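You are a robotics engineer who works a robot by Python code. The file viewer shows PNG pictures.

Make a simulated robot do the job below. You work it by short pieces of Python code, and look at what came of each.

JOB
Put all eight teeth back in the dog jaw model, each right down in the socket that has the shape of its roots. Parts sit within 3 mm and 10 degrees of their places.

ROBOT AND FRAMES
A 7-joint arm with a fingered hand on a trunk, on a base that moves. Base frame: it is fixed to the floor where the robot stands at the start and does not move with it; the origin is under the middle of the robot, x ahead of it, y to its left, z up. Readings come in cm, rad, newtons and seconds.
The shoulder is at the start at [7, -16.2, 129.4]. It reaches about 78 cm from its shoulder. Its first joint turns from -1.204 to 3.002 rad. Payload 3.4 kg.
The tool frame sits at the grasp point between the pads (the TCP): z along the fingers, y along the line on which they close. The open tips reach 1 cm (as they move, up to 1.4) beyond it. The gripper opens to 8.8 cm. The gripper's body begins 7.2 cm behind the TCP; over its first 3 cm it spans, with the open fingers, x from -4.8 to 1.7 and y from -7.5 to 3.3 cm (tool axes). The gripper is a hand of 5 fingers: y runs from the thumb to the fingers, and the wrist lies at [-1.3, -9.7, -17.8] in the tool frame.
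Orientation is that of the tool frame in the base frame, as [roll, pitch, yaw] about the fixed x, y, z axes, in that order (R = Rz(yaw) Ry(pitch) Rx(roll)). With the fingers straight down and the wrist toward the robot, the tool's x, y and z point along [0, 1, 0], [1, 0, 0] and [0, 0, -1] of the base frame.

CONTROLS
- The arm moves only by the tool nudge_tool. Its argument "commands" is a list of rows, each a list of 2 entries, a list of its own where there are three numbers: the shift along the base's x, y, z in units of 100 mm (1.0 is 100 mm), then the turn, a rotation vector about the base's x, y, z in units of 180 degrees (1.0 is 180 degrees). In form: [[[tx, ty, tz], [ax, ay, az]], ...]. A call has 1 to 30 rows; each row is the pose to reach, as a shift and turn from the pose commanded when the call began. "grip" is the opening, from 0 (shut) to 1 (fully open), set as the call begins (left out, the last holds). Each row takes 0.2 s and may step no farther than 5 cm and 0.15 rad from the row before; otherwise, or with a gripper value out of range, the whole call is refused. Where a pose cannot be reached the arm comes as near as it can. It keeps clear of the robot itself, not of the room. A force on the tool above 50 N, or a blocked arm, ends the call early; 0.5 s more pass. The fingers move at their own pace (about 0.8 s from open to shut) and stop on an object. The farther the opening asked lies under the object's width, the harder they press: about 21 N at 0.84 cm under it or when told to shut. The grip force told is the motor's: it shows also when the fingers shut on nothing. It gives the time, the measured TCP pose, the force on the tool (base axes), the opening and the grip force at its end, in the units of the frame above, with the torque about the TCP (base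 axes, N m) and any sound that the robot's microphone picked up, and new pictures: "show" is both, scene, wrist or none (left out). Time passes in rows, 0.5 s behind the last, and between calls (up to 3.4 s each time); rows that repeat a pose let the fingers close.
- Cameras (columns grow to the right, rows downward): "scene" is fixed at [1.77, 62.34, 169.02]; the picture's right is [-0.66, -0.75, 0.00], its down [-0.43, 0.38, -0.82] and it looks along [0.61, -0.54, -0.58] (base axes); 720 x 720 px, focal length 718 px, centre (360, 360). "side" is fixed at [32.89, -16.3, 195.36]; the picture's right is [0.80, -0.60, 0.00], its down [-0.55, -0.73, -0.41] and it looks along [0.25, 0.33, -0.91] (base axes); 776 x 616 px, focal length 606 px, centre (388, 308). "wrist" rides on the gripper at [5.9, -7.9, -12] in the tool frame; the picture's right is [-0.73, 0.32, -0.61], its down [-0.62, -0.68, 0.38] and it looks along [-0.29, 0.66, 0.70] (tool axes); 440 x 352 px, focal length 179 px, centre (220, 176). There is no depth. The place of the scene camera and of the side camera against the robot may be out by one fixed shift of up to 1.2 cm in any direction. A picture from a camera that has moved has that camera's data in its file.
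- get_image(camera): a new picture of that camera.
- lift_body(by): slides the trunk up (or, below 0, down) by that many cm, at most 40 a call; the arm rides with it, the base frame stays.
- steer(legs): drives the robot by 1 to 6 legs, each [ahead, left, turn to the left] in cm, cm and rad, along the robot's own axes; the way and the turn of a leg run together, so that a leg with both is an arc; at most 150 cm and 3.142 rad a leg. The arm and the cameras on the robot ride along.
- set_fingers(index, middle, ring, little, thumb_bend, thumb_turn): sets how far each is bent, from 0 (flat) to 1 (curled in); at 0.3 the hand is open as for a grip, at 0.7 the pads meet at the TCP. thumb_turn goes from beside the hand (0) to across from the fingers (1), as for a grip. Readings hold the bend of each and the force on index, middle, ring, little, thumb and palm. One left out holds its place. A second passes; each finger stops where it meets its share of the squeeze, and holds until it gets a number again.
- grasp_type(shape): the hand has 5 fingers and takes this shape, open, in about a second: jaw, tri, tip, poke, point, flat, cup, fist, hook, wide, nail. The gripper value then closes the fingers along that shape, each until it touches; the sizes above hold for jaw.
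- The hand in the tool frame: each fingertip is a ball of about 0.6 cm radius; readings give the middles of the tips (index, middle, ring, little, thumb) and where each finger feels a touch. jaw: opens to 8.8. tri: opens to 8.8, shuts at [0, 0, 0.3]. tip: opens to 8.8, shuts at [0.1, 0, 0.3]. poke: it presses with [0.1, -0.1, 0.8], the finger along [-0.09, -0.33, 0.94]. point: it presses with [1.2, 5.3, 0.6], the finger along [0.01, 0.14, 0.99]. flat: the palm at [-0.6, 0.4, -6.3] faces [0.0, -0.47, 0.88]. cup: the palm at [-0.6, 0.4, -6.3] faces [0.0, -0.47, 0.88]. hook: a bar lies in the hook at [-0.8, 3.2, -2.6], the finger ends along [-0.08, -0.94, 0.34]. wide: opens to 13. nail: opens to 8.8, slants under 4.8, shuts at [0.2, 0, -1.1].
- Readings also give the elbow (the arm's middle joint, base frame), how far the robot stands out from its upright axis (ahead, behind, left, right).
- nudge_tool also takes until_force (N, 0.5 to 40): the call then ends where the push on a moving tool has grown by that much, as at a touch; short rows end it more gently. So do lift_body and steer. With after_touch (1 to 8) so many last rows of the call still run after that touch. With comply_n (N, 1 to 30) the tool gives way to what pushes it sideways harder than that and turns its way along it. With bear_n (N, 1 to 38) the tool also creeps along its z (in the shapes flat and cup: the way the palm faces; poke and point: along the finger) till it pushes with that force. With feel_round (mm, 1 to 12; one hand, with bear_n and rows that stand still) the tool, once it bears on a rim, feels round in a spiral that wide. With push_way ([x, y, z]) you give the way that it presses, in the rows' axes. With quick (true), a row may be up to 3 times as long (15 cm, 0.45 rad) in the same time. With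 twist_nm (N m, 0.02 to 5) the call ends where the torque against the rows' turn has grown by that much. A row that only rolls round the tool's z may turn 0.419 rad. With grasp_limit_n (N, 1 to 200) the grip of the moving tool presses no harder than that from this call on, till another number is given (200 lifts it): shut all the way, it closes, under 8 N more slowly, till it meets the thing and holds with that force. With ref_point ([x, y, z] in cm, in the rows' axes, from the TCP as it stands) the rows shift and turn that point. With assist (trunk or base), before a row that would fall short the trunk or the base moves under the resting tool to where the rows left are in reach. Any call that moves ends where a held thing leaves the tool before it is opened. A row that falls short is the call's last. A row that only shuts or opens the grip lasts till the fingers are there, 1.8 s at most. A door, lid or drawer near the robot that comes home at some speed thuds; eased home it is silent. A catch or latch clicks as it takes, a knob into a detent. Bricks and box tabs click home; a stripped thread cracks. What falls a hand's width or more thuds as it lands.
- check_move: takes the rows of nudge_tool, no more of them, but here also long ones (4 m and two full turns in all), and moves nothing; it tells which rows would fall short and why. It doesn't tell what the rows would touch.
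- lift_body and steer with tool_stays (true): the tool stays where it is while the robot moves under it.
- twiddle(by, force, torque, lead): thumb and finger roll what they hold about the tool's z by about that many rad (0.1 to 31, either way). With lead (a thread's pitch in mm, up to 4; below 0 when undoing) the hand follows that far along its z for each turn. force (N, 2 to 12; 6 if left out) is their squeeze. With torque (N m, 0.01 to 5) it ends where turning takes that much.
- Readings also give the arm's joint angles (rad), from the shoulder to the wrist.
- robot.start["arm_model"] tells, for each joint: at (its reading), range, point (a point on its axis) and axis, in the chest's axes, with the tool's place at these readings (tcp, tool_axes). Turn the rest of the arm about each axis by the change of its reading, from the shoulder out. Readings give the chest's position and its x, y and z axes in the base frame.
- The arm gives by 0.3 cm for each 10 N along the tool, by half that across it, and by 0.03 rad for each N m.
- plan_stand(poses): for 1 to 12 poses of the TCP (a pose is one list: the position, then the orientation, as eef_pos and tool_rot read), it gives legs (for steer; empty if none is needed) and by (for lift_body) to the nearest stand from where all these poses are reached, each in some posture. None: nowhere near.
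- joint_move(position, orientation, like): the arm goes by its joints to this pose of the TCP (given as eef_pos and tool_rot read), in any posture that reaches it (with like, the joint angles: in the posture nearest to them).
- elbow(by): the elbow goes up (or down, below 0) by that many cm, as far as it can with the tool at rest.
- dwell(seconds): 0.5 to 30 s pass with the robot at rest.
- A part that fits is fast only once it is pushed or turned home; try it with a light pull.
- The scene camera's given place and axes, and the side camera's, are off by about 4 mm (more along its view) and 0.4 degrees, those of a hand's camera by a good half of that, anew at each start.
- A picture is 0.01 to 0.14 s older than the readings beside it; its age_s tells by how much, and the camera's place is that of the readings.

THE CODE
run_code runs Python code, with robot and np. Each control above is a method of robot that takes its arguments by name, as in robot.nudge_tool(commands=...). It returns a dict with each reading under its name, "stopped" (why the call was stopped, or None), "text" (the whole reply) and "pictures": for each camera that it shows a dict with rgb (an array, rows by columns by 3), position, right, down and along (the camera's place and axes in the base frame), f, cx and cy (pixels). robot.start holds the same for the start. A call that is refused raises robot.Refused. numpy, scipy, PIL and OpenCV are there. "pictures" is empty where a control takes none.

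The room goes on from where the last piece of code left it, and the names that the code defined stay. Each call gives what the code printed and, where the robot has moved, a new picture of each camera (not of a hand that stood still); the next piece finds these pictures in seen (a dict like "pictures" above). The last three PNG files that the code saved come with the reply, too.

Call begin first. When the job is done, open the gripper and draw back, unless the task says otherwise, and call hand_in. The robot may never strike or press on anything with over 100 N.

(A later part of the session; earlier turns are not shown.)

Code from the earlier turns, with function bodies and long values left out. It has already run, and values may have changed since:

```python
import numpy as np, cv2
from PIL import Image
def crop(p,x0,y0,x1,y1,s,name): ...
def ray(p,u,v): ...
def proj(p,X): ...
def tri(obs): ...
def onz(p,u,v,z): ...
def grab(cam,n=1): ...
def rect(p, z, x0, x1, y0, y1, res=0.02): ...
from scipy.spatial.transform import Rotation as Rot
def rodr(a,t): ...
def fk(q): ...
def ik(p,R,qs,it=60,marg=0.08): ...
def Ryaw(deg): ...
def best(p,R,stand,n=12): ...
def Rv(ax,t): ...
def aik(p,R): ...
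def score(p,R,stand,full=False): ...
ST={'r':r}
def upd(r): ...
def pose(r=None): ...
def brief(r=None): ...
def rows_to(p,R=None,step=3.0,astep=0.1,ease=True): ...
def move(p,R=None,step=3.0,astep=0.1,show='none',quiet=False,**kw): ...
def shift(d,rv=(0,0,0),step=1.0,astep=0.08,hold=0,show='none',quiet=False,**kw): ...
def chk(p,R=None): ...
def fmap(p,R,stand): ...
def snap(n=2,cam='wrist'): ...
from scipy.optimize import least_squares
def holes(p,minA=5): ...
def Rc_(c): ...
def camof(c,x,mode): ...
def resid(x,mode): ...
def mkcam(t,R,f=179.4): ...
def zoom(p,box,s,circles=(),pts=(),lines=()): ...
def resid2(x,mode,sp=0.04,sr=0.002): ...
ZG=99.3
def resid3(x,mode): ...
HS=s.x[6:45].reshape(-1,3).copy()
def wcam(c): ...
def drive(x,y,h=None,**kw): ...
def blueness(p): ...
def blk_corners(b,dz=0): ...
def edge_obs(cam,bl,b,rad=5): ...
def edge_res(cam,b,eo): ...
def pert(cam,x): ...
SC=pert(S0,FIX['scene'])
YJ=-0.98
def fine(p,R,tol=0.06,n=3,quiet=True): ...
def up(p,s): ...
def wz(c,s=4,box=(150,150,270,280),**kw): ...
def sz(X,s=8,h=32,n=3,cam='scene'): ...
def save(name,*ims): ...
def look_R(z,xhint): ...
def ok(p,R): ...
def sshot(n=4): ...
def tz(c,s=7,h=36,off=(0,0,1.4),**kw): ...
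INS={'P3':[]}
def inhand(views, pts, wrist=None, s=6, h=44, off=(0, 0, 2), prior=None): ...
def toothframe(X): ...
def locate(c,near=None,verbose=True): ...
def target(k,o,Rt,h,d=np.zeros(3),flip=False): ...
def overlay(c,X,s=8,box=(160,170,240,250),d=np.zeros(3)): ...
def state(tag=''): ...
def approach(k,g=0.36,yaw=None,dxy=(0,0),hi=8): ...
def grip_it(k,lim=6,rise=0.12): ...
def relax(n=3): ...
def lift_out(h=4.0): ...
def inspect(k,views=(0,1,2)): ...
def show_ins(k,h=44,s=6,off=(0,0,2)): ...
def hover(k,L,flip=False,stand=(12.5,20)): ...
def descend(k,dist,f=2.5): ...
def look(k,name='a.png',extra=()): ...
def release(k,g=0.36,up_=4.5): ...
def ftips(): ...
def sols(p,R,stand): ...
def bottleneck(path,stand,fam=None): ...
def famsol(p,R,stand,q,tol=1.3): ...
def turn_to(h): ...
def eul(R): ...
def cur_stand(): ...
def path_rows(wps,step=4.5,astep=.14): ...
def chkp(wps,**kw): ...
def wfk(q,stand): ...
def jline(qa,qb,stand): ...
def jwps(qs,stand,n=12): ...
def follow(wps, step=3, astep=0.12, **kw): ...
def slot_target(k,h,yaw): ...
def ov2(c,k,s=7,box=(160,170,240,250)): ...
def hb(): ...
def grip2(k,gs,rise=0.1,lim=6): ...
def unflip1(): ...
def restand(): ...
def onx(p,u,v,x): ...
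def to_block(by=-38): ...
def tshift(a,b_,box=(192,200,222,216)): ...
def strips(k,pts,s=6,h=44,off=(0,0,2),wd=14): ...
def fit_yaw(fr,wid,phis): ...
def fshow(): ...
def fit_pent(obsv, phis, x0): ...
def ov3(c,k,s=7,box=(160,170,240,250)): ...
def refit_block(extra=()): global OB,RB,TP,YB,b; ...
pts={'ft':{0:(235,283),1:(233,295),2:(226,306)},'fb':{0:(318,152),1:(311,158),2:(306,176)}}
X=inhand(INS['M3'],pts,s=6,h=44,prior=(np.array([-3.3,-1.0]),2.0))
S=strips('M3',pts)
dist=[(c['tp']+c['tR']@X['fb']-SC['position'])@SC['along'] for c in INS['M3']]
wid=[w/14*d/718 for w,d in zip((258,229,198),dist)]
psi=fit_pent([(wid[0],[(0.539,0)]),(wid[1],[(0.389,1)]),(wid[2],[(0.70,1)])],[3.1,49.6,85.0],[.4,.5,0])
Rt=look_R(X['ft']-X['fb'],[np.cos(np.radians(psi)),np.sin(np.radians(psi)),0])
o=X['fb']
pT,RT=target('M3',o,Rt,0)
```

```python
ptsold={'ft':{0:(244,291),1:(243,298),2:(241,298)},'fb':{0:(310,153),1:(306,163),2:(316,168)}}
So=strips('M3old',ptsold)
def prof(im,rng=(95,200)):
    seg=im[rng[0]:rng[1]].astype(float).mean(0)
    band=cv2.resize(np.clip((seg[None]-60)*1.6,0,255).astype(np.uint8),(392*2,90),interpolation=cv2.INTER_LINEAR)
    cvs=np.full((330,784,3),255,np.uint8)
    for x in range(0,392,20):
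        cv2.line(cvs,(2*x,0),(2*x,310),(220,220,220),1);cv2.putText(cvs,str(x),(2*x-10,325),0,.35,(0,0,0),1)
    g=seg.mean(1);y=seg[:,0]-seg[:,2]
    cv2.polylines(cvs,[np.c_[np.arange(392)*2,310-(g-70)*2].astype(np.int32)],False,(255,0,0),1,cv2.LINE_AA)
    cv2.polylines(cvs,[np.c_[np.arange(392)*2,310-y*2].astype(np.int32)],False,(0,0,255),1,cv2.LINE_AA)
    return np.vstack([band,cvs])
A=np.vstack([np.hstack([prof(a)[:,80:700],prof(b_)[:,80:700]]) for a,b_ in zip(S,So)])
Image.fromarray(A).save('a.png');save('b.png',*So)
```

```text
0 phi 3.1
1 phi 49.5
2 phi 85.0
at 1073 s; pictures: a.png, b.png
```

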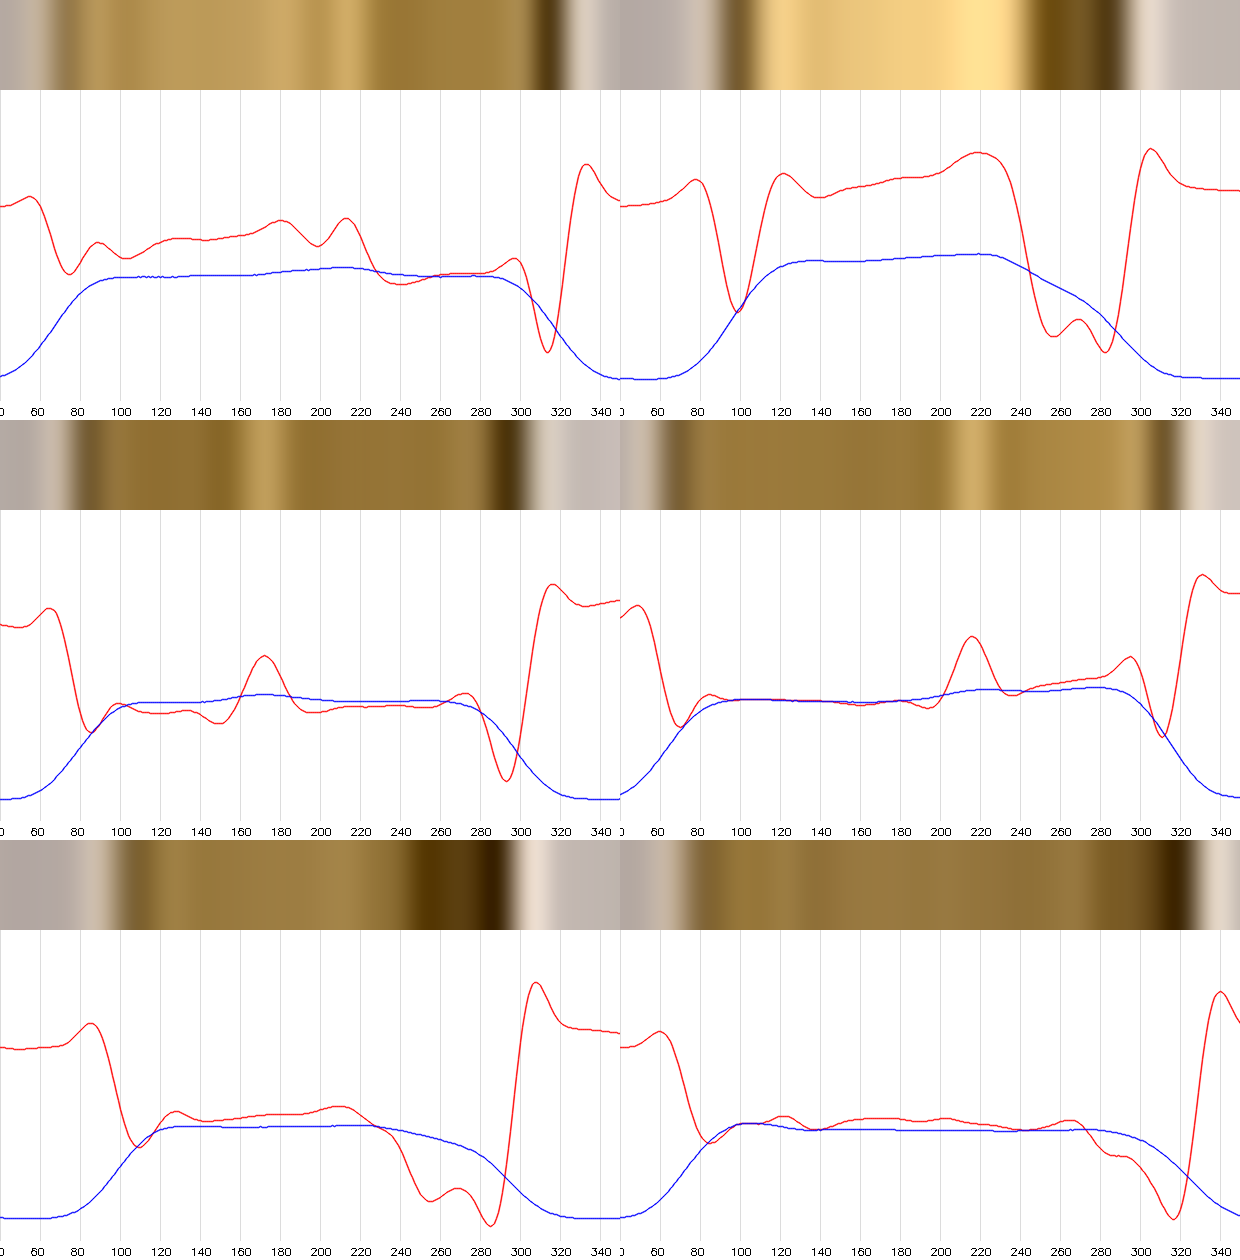

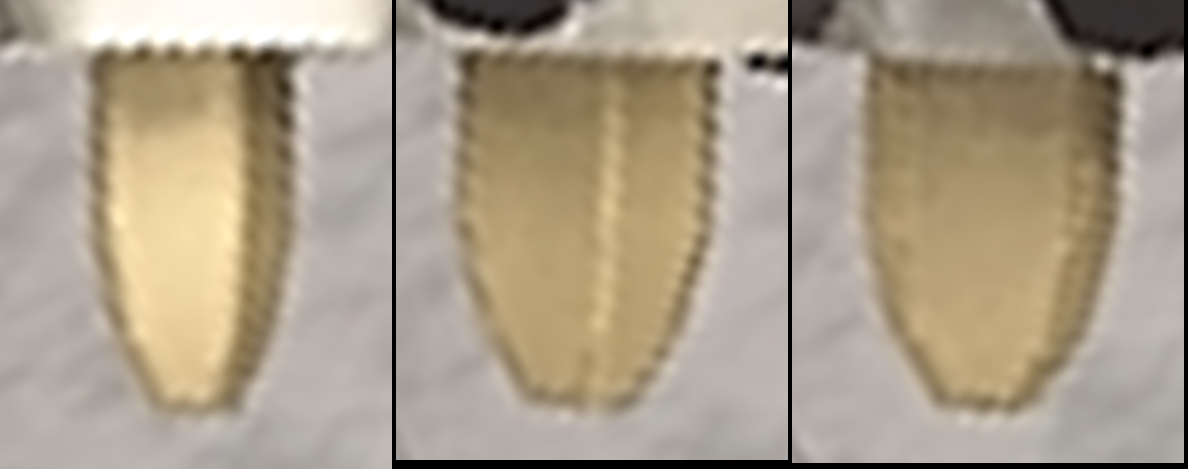

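```python
k_=38.65/718/14
D=[(0,3.1,67,320,[(208,0,5)]),(0,49.6,77,300,[(170,1,3)]),(0,85.0,98,295,[(241,1,3)]),
   (1,3.1,92,292,[(243,1,3)]),(1,49.5,61,318,[(216,2,3)]),(1,85,74,325,[(275,2,5),(130,3,6)])]
def fitall(free):
    def f(x):
        th=np.radians([0,72,144,-144,-72]);V=np.c_[x[0]*np.cos(th),x[1]*np.sin(th)]
        if free: V=V+np.array([[0,0],[x[4],0],[0,x[5]],[0,-x[5]],[x[4],0]])
        out=[]
        for j,ph,L,R_,rs in D:
            a=np.radians(ph-x[2+j]);s=V@[np.sin(a),-np.cos(a)]/k_
            out.append((np.ptp(s)-(R_-L))/4)
            out+=[(s[vi]-(s.min()+s.max())/2-(u-(L+R_)/2))/sg for u,vi,sg in rs]
        return out
    r=least_squares(f,[.42,.52,-5,-90]+([0,0] if free else []))
    C=np.linalg.inv(r.jac.T@r.jac);print(r.x.round(3),np.sqrt(np.diag(C)).round(2),r.fun.round(1));return r.x
x1=fitall(False);x2=fitall(True)
```

```text
[  0.413   0.529 -12.503 -97.873] [0.01 0.01 0.88 0.84] [-0.2  1.1 -3.4 -1.2  1.5  0.2  1.5  1.4 -3.5 -3.9  2.6  2.3 -0.9]
[ 4.0700e-01  5.1500e-01 -9.5610e+00 -9.4809e+01  3.1000e-02  4.4000e-02] [0.01 0.01 0.81 0.95 0.01 0.01] [-1.1 -0.1 -0.7 -0.7  0.2 -0.1  0.5  1.1 -1.6 -1.8  1.   2.9 -3.5]
at 1073 s; pictures: none, as the robot has not moved
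```

```python
ptsM1={'ft':{0:(183,399),1:(252,444),2:(262,450)},'fb':{0:(300,190),1:(373,241),2:(385,257)}}
S1=strips('M1',ptsM1,s=4.5,h=58,wd=24)
def prof2(im,rng):
    seg=im[rng[0]:rng[1]].astype(float).mean(0);n=len(seg)
    band=cv2.resize(np.clip((seg[None]-60)*1.6,0,255).astype(np.uint8),(n*2,70),interpolation=cv2.INTER_LINEAR)
    cvs=np.full((300,n*2,3),255,np.uint8)
    for x in range(0,n,20):
        cv2.line(cvs,(2*x,0),(2*x,280),(220,220,220),1);cv2.putText(cvs,str(x),(2*x-10,295),0,.35,(0,0,0),1)
    g=seg.mean(1);y=seg[:,0]-seg[:,2]
    cv2.polylines(cvs,[np.c_[np.arange(n)*2,280-(g-70)*2].astype(np.int32)],False,(255,0,0),1,cv2.LINE_AA)
    cv2.polylines(cvs,[np.c_[np.arange(n)*2,280-y*2].astype(np.int32)],False,(0,0,255),1,cv2.LINE_AA)
    return np.vstack([band,cvs])
Image.fromarray(np.vstack([prof2(a,(130,300)) for a in S1])).save('a.png')
save('b.png',*[cv2.resize(a,None,fx=.7,fy=.7) for a in S1])
```

```text
0 phi 3.1
1 phi 49.2
2 phi 85.5
at 1073 s; pictures: a.png, b.png
```

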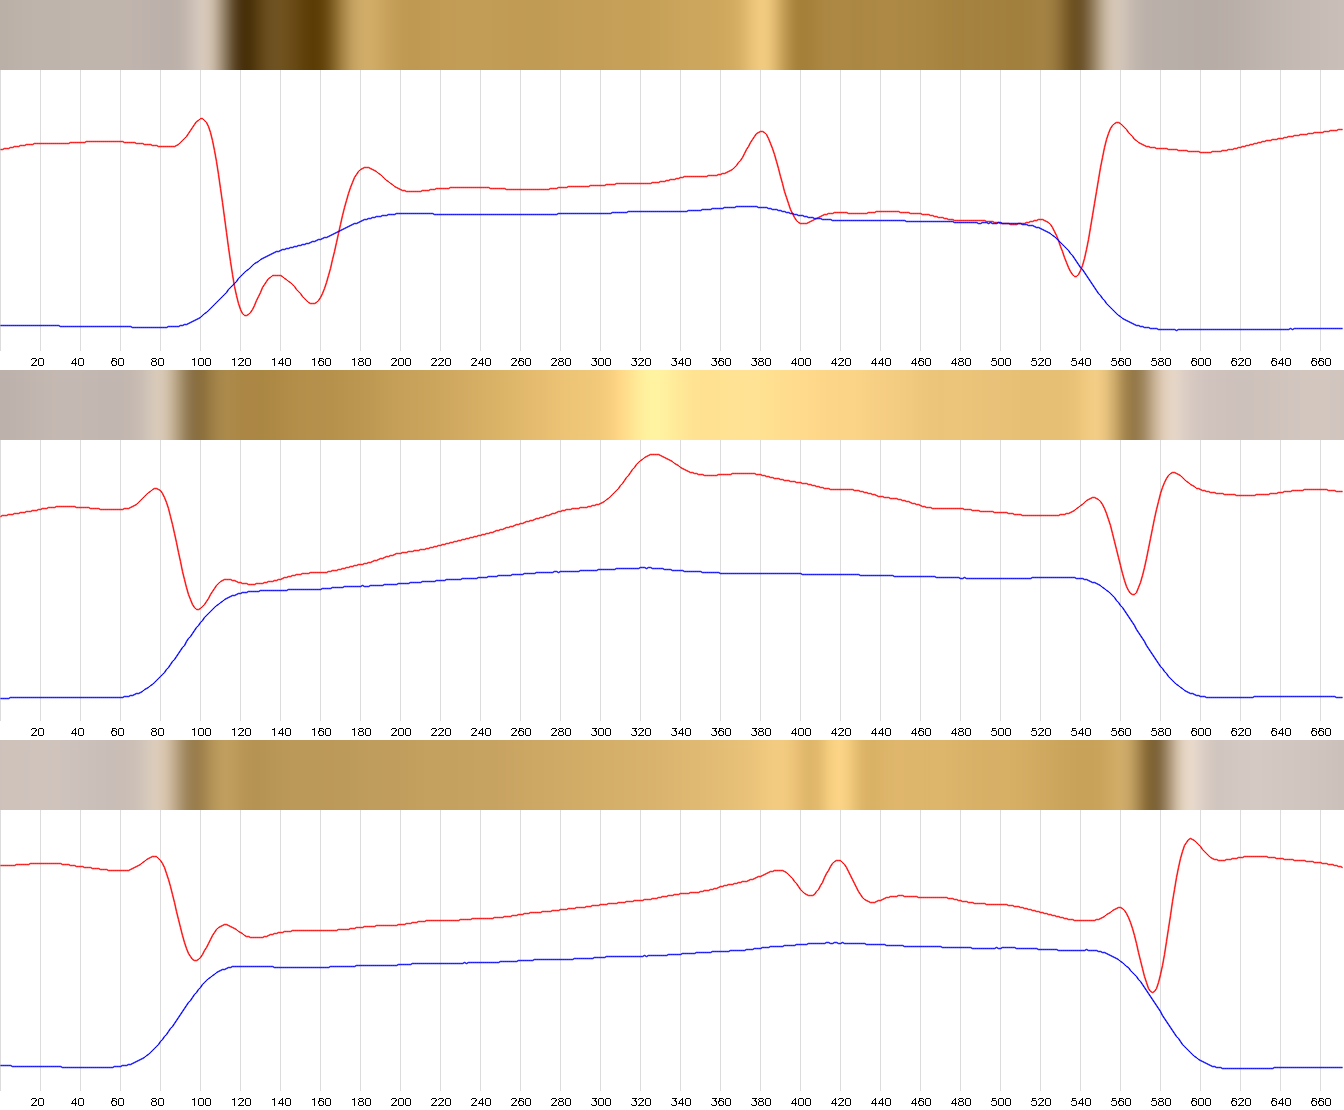

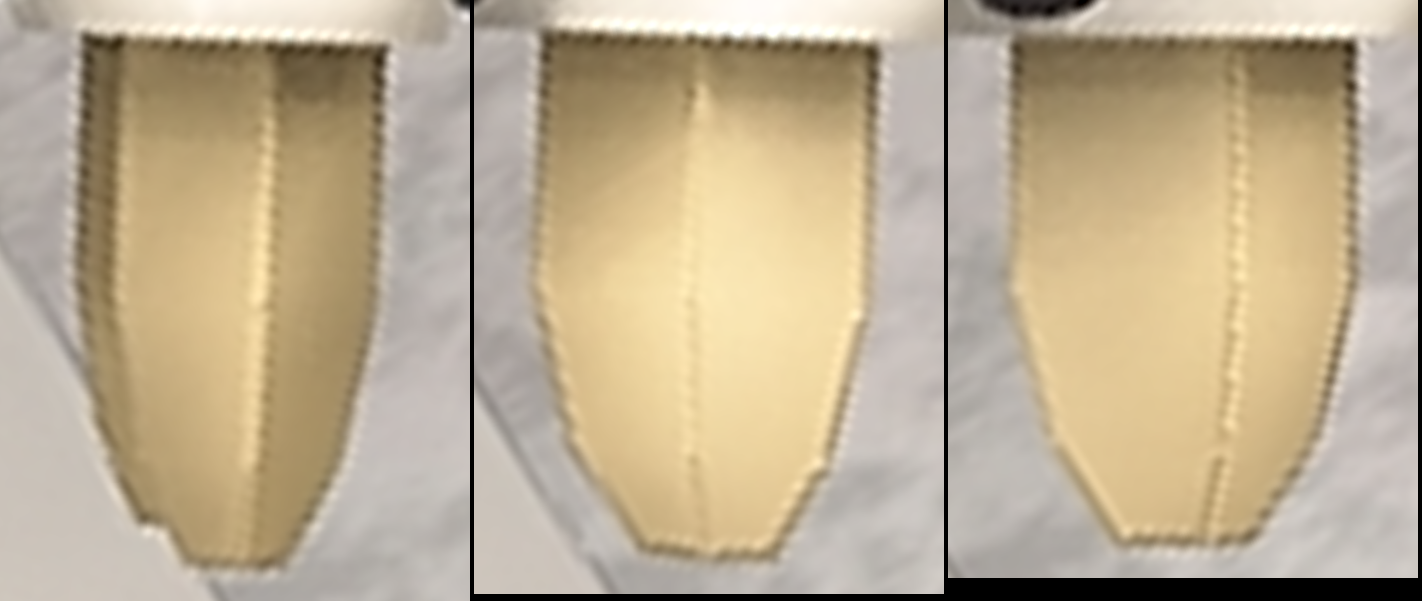

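```python
def fitone(key,Xb,obs,x0,shape=None):
    ph=[];kk=[]
    for c in INS[key]:
        Pw=c['tp']+c['tR']@Xb;cd=c['tR'].T@(SC['position']-Pw);ph.append(np.degrees(np.arctan2(cd[1],cd[0])));kk.append((Pw-SC['position'])@SC['along']/718/14)
    def f(x):
        th=np.radians([0,72,144,-144,-72]);V=np.c_[np.cos(th),np.sin(th)]
        if shape=='fit':V=V+np.array([[0,0],[x[3],0],[0,x[4]],[0,-x[4]],[x[3],0]])
        elif shape is not None:V=V+np.array([[0,0],[shape[0],0],[0,shape[1]],[0,-shape[1]],[shape[0],0]])
        V=V*x[:2];out=[]
        for p_,k,(L,R_,u,vi,sg) in zip(ph,kk,obs):
            a=np.radians(p_-x[2]);s=V@[np.sin(a),-np.cos(a)]/k
            out+=[(np.ptp(s)-(R_-L))/4,(s[vi]-(s.min()+s.max())/2-(u-(L+R_)/2))/sg]
        return out
    r=least_squares(f,x0);print(key,np.round(ph,1),r.x.round(3),r.fun.round(1));return r.x
obs1=[(169,544,385,0,4),(90,573,320,1,4),(90,582,412,1,4)]
obs3=[(67,320,208,0,5),(77,300,170,1,3),(98,295,241,1,3)]
fitone('M1',np.array([1.44,-.05,1.8]),obs1,[1,.7,0]);xs=fitone('M1',np.array([1.44,-.05,1.8]),obs1,[1,.7,0,0,0],'fit')
fitone('M3',np.array([0,0,1.3]),obs3,[.4,.5,0]);fitone('M3',np.array([0,0,1.3]),obs3,[.4,.5,0],xs[3:]);fitone('M3',np.array([0,0,1.3]),obs3,[.4,.5,0,0,0],'fit')
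```

```text
M1 [ 3.3 50.9 87.6] [ 1.033  0.74  -6.865] [-0.4  1.4  0.1 -2.   0.1 -0.1]
M1 [ 3.3 50.9 87.6] [ 1.035  0.738 -5.204  0.031  0.048] [-0.1 -0.3  0.2 -0.5 -0.2  0.4]
M3 [ 3.1 49.6 85. ] [  0.421   0.531 -12.292] [-0.   1.1 -2.4 -1.3  2.2  0.1]
Traceback (most recent call last):
  File "code134", line 18, in <module>
    fitone('M3',np.array([0,0,1.3]),obs3,[.4,.5,0]);fitone('M3',np.array([0,0,1.3]),obs3,[.4,.5,0],xs[3:]);fitone('M3',np.array([0,0,1.3]),obs3,[.4,.5,0,0,0],'fit')
                                                    ~~~~~~^^^^^^^^^^^^^^^^^^^^^^^^^^^^^^^^^^^^^^^^^^^^^^^^
  File "code134", line 14, in fitone
    r=least_squares(f,x0);print(key,np.round(ph,1),r.x.round(3),r.fun.round(1));return r.x
  File "code134", line 7, in f
    if shape=='fit':V=V+np.array([[0,0],[x[3],0],[0,x[4]],[0,-x[4]],[x[3],0]])
       ^^^^^^^^^^^^
ValueError: The truth value of an array with more than one element is ambiguous. Use a.any() or a.all()
at 1073 s; pictures: none, as the robot has not moved
```

```python
psi=-8.5
Rt=look_R(X['ft']-X['fb'],[np.cos(np.radians(psi)),np.sin(np.radians(psi)),0]);o=X['fb']
drive(12.5,9)
p,R=target('M3',o,Rt,10);move(p,R,step=2)
p,R=target('M3',o,Rt,5.0);move(p,R,step=.7,until_force=3);upd(robot.dwell(seconds=.5))
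c=snap(4);d=locate(c);state();fshow();CH=c
save('a.png',overlay(c,X,7,(160,180,250,270)),sz(HS[12]+[0,-1,4],7,45),sz(HS[12]+[0,-1,4],7,45,cam='side'))
```

```text
t 1074.8 p [ 66.13  38.81 111.69] rv [-0.3  0.4  0.2] F [0.6, -0.3, -0.5] w 0.87 ff [2.6, 2.1, 0.1, 0.1, 3.9, 0.0] q [2.0, 0.49, -2.39, 1.6, -1.84, 1.18, -1.14] cz 132.81 
   base [12.35, 8.95, 132.81] [12.07, 8.63, 0.846]
t 1076.2 p [ 68.65  31.03 110.27] rv [-1.3 -0.2 -9.5] F [1.0, 0.1, 0.0] w 0.87 ff [2.5, 2.1, 0.0, 0.1, 4.0, 0.0] q [2.04, 0.65, -2.47, 1.73, -1.9, 1.24, -1.02] cz 132.78 
t 1078.7 p [ 68.47  31.15 105.19] rv [-1.4 -0.1 -9.4] F [0.7, 0.2, -0.5] w 0.87 ff [2.5, 2.2, 0.1, 0.0, 3.9, 0.0] q [1.88, 0.64, -2.43, 1.68, -2.0, 1.22, -0.95] cz 132.78 
holes [(12, -0.0, 0.01)]
 base pt [ 68.45  31.15 104.26] h 4.96 meanF [-0.27, 0.09, -0.08] tips [[0.62, 1.09, 0.3], [-0.7, 1.11, 0.24], [0.02, -1.12, 0.22]] sound None
1079.2 [0.65, 0.66, 0.3, 0.36, 0.64, 1.0] [2.5, 2.1, 0.0, 0.0, 4.0, 0.1] [[0.62, 1.09, 0.3], [-0.7, 1.11, 0.24], [-2.3, 4.92, -0.03], [-3.5, 4.4, -1.4], [0.02, -1.12, 0.22]] [-0.27, 0.09, -0.08]
at 1079 s; pictures: scene, wrist, side, a.png
```

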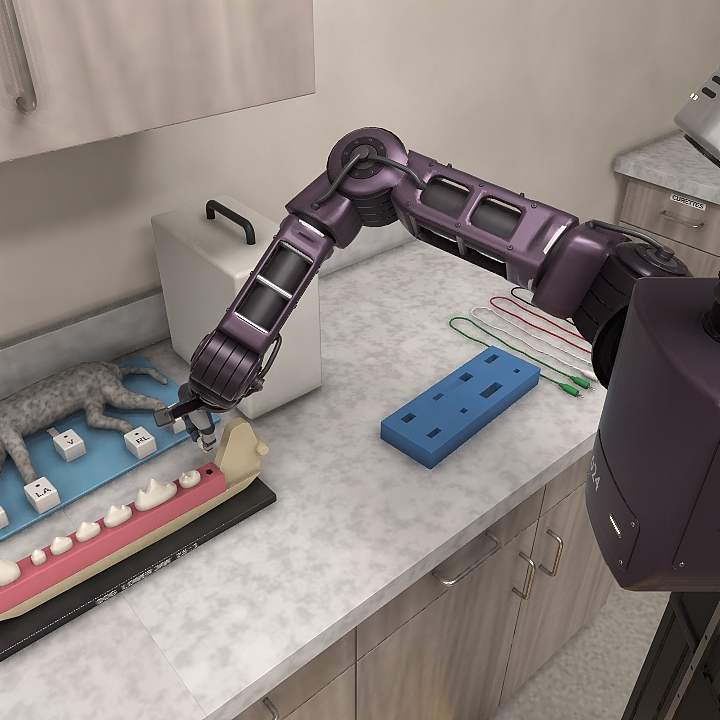

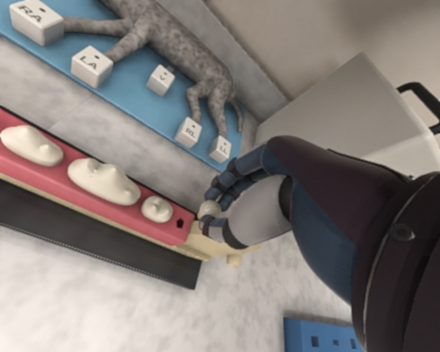

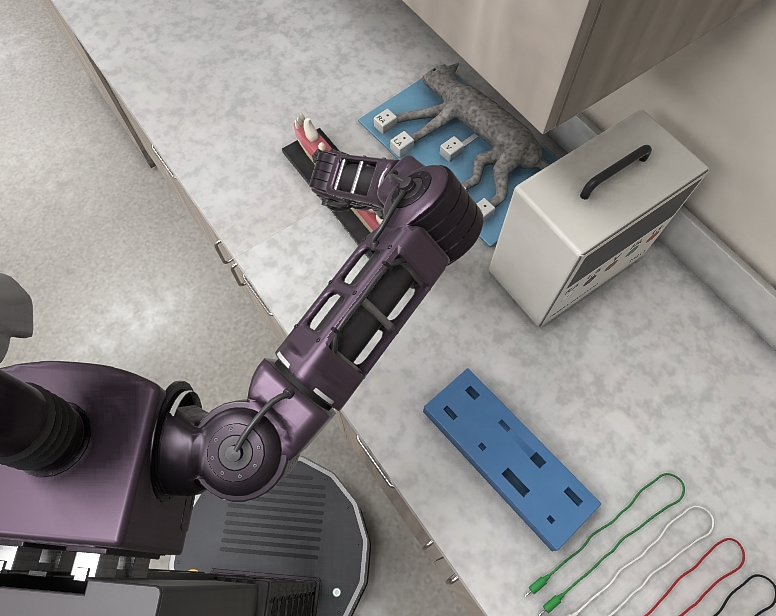

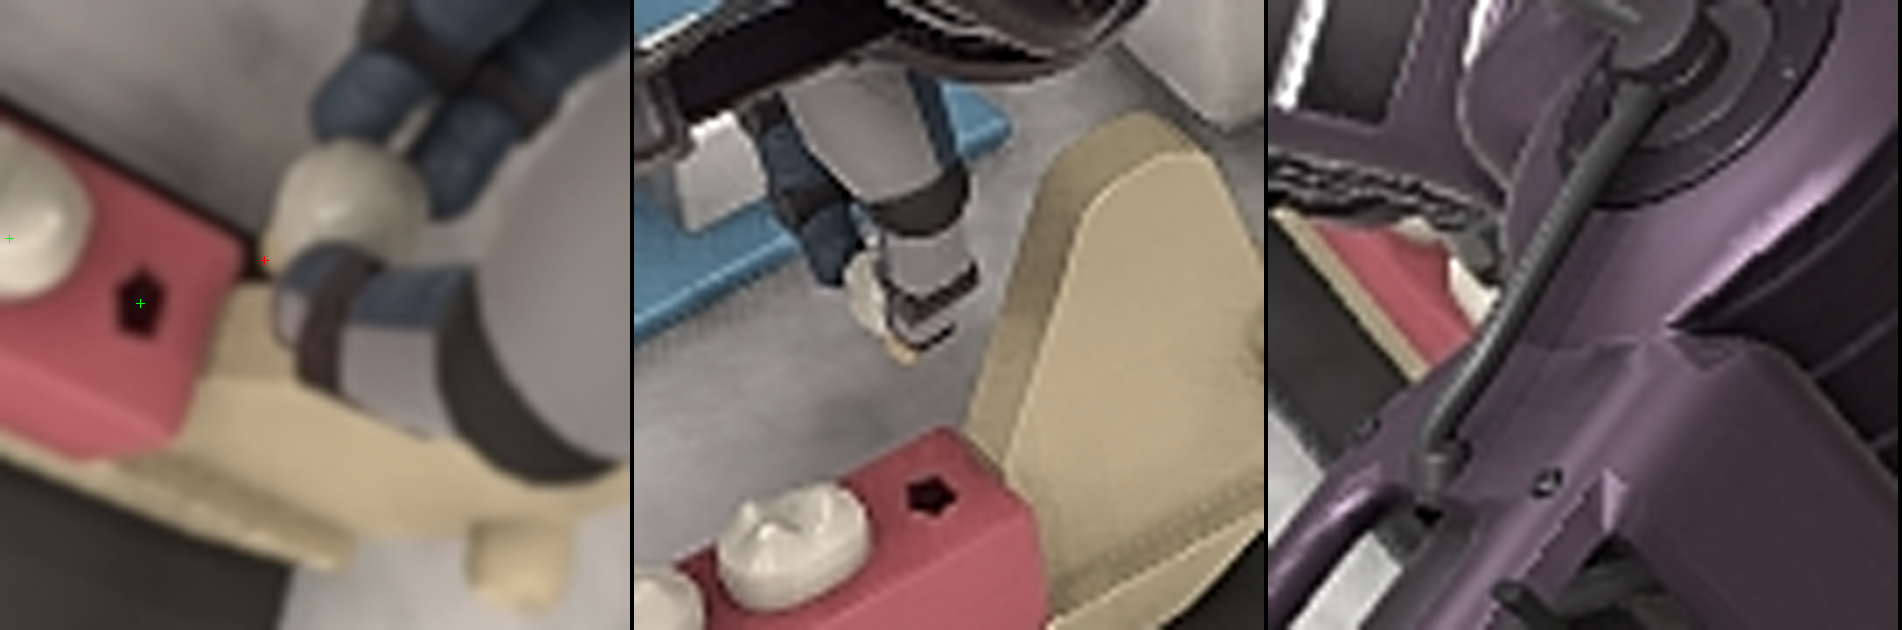

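```python
from scipy.ndimage import gaussian_filter
def fithole(cam,img,ctr,x0=(.45,.57,0),rad=9):
    u0,v0=proj(cam,ctr);ui,vi=int(u0)-rad,int(v0)-rad;n=2*rad+1
    I=img[vi:vi+n,ui:ui+n,0].astype(float);SS=12
    gy,gx=np.mgrid[0:n*SS,0:n*SS];U=ui+(gx+.5)/SS;V=vi+(gy+.5)/SS
    W=np.array([[onz(cam,u,v,ZG)[:2] for u in(ui,ui+n)] for v in(vi,vi+n)])
    H=cv2.getPerspectiveTransform(np.float32([[ui,vi],[ui+n,vi],[ui,vi+n],[ui+n,vi+n]]),np.float32(W.reshape(4,2)-ctr[:2]))
    Q=cv2.perspectiveTransform(np.dstack([U,V]).astype(np.float64),H)
    dist=np.linalg.norm(Q.reshape(n,SS,n,SS,2).mean((1,3)),axis=2);m=dist<0.9
    def model(x):
        th=np.radians([0,72,144,216,288]);Vv=np.c_[x[0]*np.cos(th),x[1]*np.sin(th)]
        a=np.radians(90+YJ+x[2]);Vv=Vv@np.array([[np.cos(a),np.sin(a)],[-np.sin(a),np.cos(a)]])+x[3:5]
        sd=np.full(Q.shape[:2],-9.)
        for i in range(5):
            e=Vv[(i+1)%5]-Vv[i];nn=np.array([e[1],-e[0]])/np.linalg.norm(e);sd=np.maximum(sd,(Q-Vv[i])@nn)
        M=np.clip(.5-sd/.03,0,1)
        M1=gaussian_filter(M,abs(x[5])*SS).reshape(n,SS,n,SS).mean((1,3));M2=gaussian_filter(M1,1.2)
        A=np.c_[np.ones(m.sum()),M1[m],M2[m]];co=np.linalg.lstsq(A,I[m],rcond=None)[0];return A@co-I[m]
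    r=least_squares(model,[*x0,0,0,.5],diff_step=None,x_scale=[.05,.05,5,.05,.05,.2])
    C=np.linalg.pinv(r.jac.T@r.jac)*np.mean(r.fun**2);print(r.x.round(3),np.sqrt(np.diag(C)).round(3),'rms',np.sqrt(np.mean(r.fun**2)).round(1));return r.x
for y0 in(-15,0,15):fithole(wcam(CH),CH['f32'],HS[12],(.45,.57,y0))
cs=grab('scene',6)
for y0 in(-15,0,15):fithole(SC,cs['f32'],HS[12],(.45,.57,y0))
```

```text
[0.465 0.584 3.562 0.012 0.009 1.037] [0.007 0.007 1.657 0.004 0.004 0.164] rms 8.0
[0.465 0.584 3.632 0.012 0.009 1.036] [0.007 0.007 1.651 0.004 0.004 0.165] rms 8.0
[0.465 0.584 3.662 0.012 0.009 1.036] [0.007 0.007 1.651 0.004 0.004 0.165] rms 8.0
[ 0.499  0.599 -1.245  0.    -0.002  0.345] [0.007 0.008 1.428 0.005 0.004 0.072] rms 9.3
[ 0.499  0.599 -1.245  0.    -0.002  0.345] [0.007 0.008 1.413 0.005 0.004 0.072] rms 9.3
[ 0.499  0.599 -1.252  0.    -0.002  0.346] [0.007 0.008 1.436 0.005 0.004 0.072] rms 9.3
at 1079 s; pictures: none, as the robot has not moved
```

```python
p,R=target('M3',o,Rt,2.4,d);move(p,R,step=.2,until_force=2.5)
p,R=target('M3',o,Rt,1.85,d);fine(p,R,quiet=False)
c=snap(3);state();fshow()
save('a.png',overlay(c,X,7,(160,180,250,270)),sz(HS[12]+[0,-1,3],7,45))
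```

```text
t 1082.1 p [ 68.51  31.11 102.7 ] rv [-1.8  0.2 -9.4] F [0.5, -0.9, -0.4] w 0.87 ff [2.6, 2.2, 0.0, 0.1, 3.9, 0.0] q [1.77, 0.65, -2.36, 1.63, -2.06, 1.23, -0.96] cz 133.18 
t 1083.2 p [ 68.5   31.12 102.11] rv [-1.3 -0.1 -9.4] F [0.3, -0.5, -1.2] w 0.87 ff [2.5, 2.1, 0.1, 0.0, 3.9, 0.0] q [1.76, 0.65, -2.36, 1.63, -2.08, 1.22, -0.94] cz 133.18 
 base pt [ 68.49  31.11 101.18] h 1.88 meanF [0.01, 0.1, -0.34] tips [[0.62, 1.09, 0.3], [-0.7, 1.11, 0.24], [0.02, -1.12, 0.22]] sound None
1083.2 [0.65, 0.66, 0.3, 0.36, 0.64, 1.0] [2.5, 2.1, 0.1, 0.0, 3.9, 0.0] [[0.62, 1.09, 0.3], [-0.7, 1.11, 0.24], [-2.3, 4.92, -0.03], [-3.5, 4.4, -1.4], [0.02, -1.12, 0.22]] [0.01, 0.1, -0.34]
at 1083 s; pictures: scene, wrist, side, a.png
```

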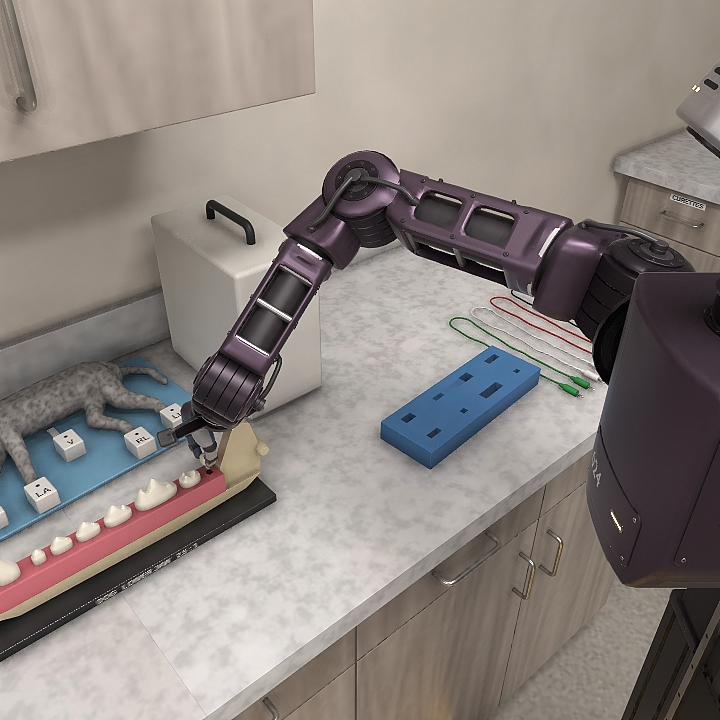

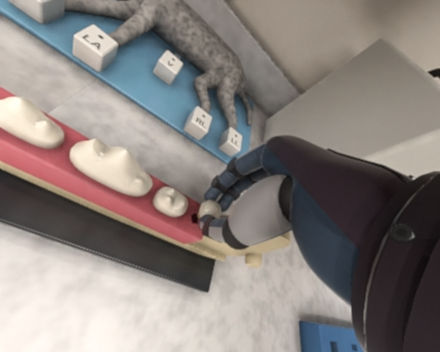

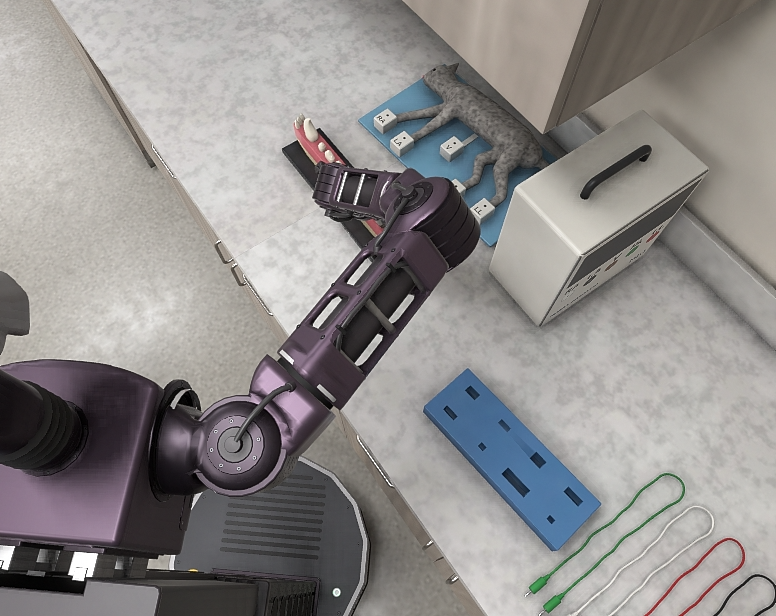

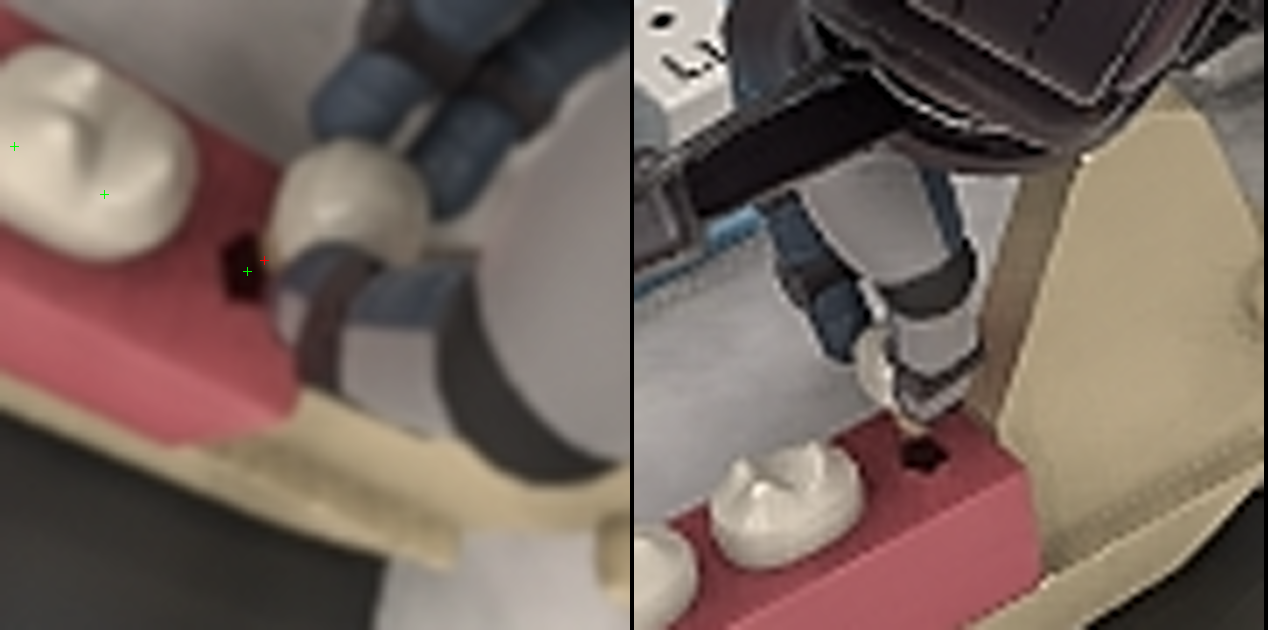

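```python
r=shift([0.04,0,-1.1],step=0.05,until_force=2.0,hold=2);state();fshow()
c=snap(3)
save('a.png',overlay(c,X,7,(160,180,250,270)),sz(HS[12]+[0,-1,3],7,45))
```

```text
t 1088.3 p [ 68.58  31.02 100.97] rv [-1.3 -0.1 -9.4] F [-0.9, 0.5, 0.3] w 0.85 ff [2.3, 1.8, 0.0, 0.0, 5.0, 0.1] q [1.73, 0.65, -2.37, 1.61, -2.1, 1.2, -0.93] cz 133.18 
 base pt [ 68.57  31.01 100.04] h 0.74 meanF [-1.23, 0.08, -0.03] tips [[0.62, 1.09, 0.3], [-0.7, 1.11, 0.24], [0.02, -1.12, 0.22]] sound None
1088.3 [0.65, 0.66, 0.3, 0.36, 0.64, 1.0] [2.3, 1.8, 0.0, 0.0, 5.0, 0.1] [[0.62, 1.09, 0.3], [-0.7, 1.11, 0.24], [-2.3, 4.92, -0.03], [-3.5, 4.4, -1.4], [0.02, -1.12, 0.22]] [-1.23, 0.08, -0.03]
at 1088 s; pictures: scene, wrist, side, a.png
```

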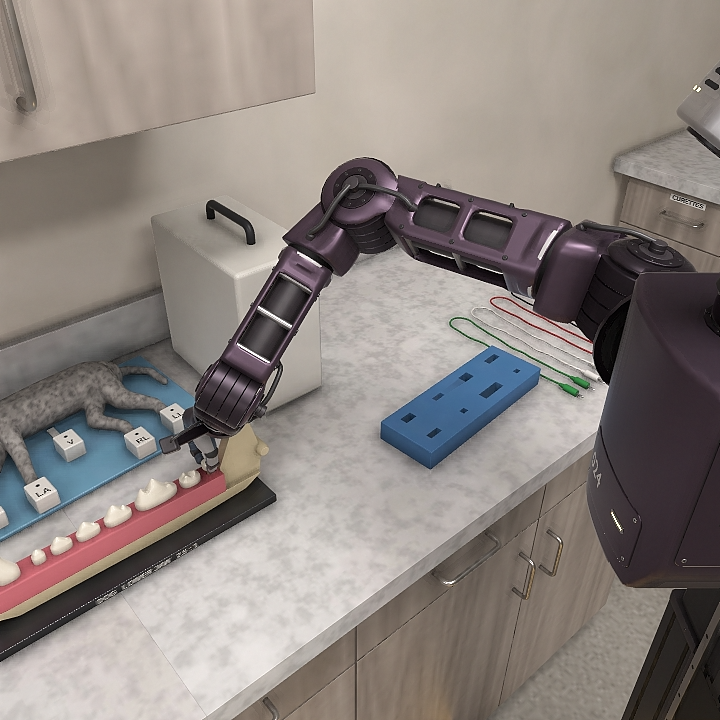

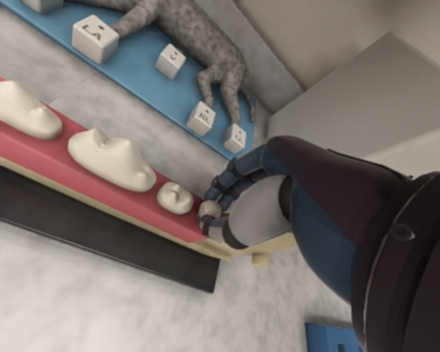

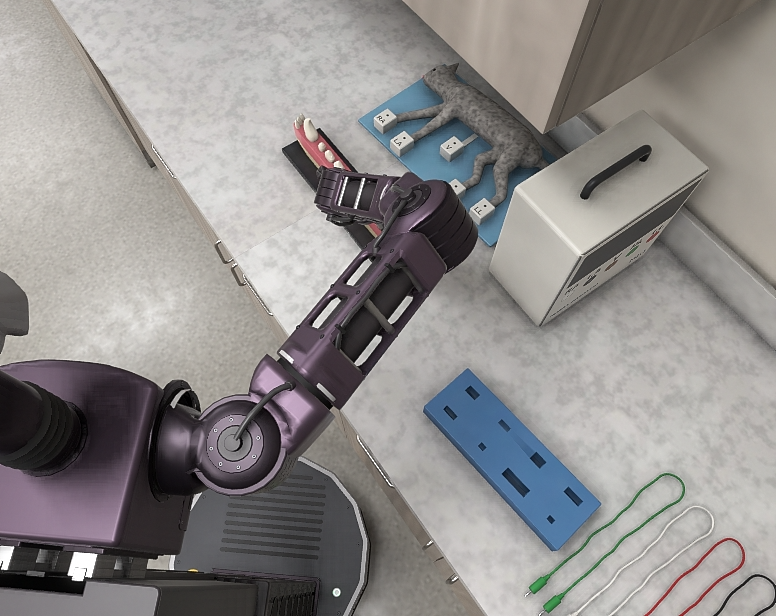

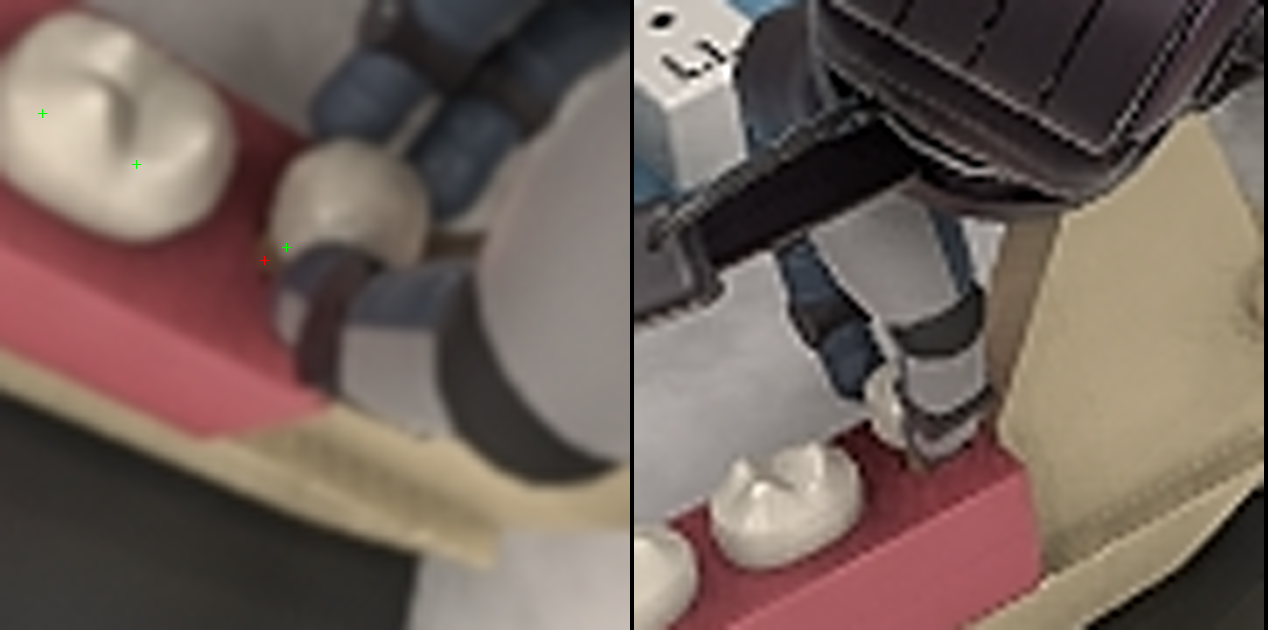

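```python
shift([-0.07,0.02,0],hold=3);state()
r=shift([0,0,-0.95],step=0.05,until_force=2.5,hold=2);state();fshow()
upd(robot.dwell(seconds=.6));state();fshow()
c=snap(3)
save('a.png',overlay(c,X,7,(160,180,250,270)),sz(HS[12]+[0,-1,3],7,45))
```

```text
t 1089.2 p [ 68.54  31.01 100.93] rv [-1.4 -0.1 -9.4] F [0.0, 0.9, 0.7] w 0.85 ff [2.4, 1.9, 0.0, 0.0, 4.6, 0.1] q [1.73, 0.65, -2.37, 1.61, -2.1, 1.2, -0.93] cz 133.18 
 base pt [ 68.53  31.   100.  ] h 0.70 meanF [-1.35, 0.26, 0.75] tips [[0.62, 1.09, 0.3], [-0.7, 1.11, 0.24], [0.02, -1.12, 0.22]] sound None
t 1093.7 p [ 68.53  31.06 100.19] rv [-1.4 -0.1 -9.4] F [0.0, 0.3, -0.3] w 0.85 ff [2.7, 2.6, 0.0, 0.0, 4.3, 0.0] q [1.71, 0.64, -2.36, 1.6, -2.11, 1.2, -0.92] cz 133.17 STOP:stopped in row 20: the force on the tool changed by as much as was asked; the commanded pose now lies on the row's line, as far along as the tool got
 base pt [68.52 31.05 99.26] h -0.04 meanF None tips [[0.62, 1.09, 0.3], [-0.6, 1.08, 0.11], [0.02, -1.12, 0.22]] sound None
1093.7 [0.65, 0.66, 0.3, 0.36, 0.64, 1.0] [2.7, 2.6, 0.0, 0.0, 4.3, 0.0] [[0.62, 1.09, 0.3], [-0.6, 1.08, 0.11], [-2.3, 4.92, -0.03], [-3.5, 4.4, -1.4], [0.02, -1.12, 0.22]] None
 base pt [68.52 31.05 99.26] h -0.04 meanF [-0.06, 0.66, 0.41] tips [[0.62, 1.09, 0.3], [-0.6, 1.08, 0.11], [0.02, -1.12, 0.22]] sound None
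1094.3 [0.65, 0.66, 0.3, 0.36, 0.64, 1.0] [2.6, 2.6, 0.0, 0.1, 4.3, 0.0] [[0.62, 1.09, 0.3], [-0.6, 1.08, 0.11], [-2.3, 4.92, -0.03], [-3.5, 4.4, -1.4], [0.02, -1.12, 0.22]] [-0.06, 0.66, 0.41]
at 1094 s; pictures: scene, wrist, side, a.png
```

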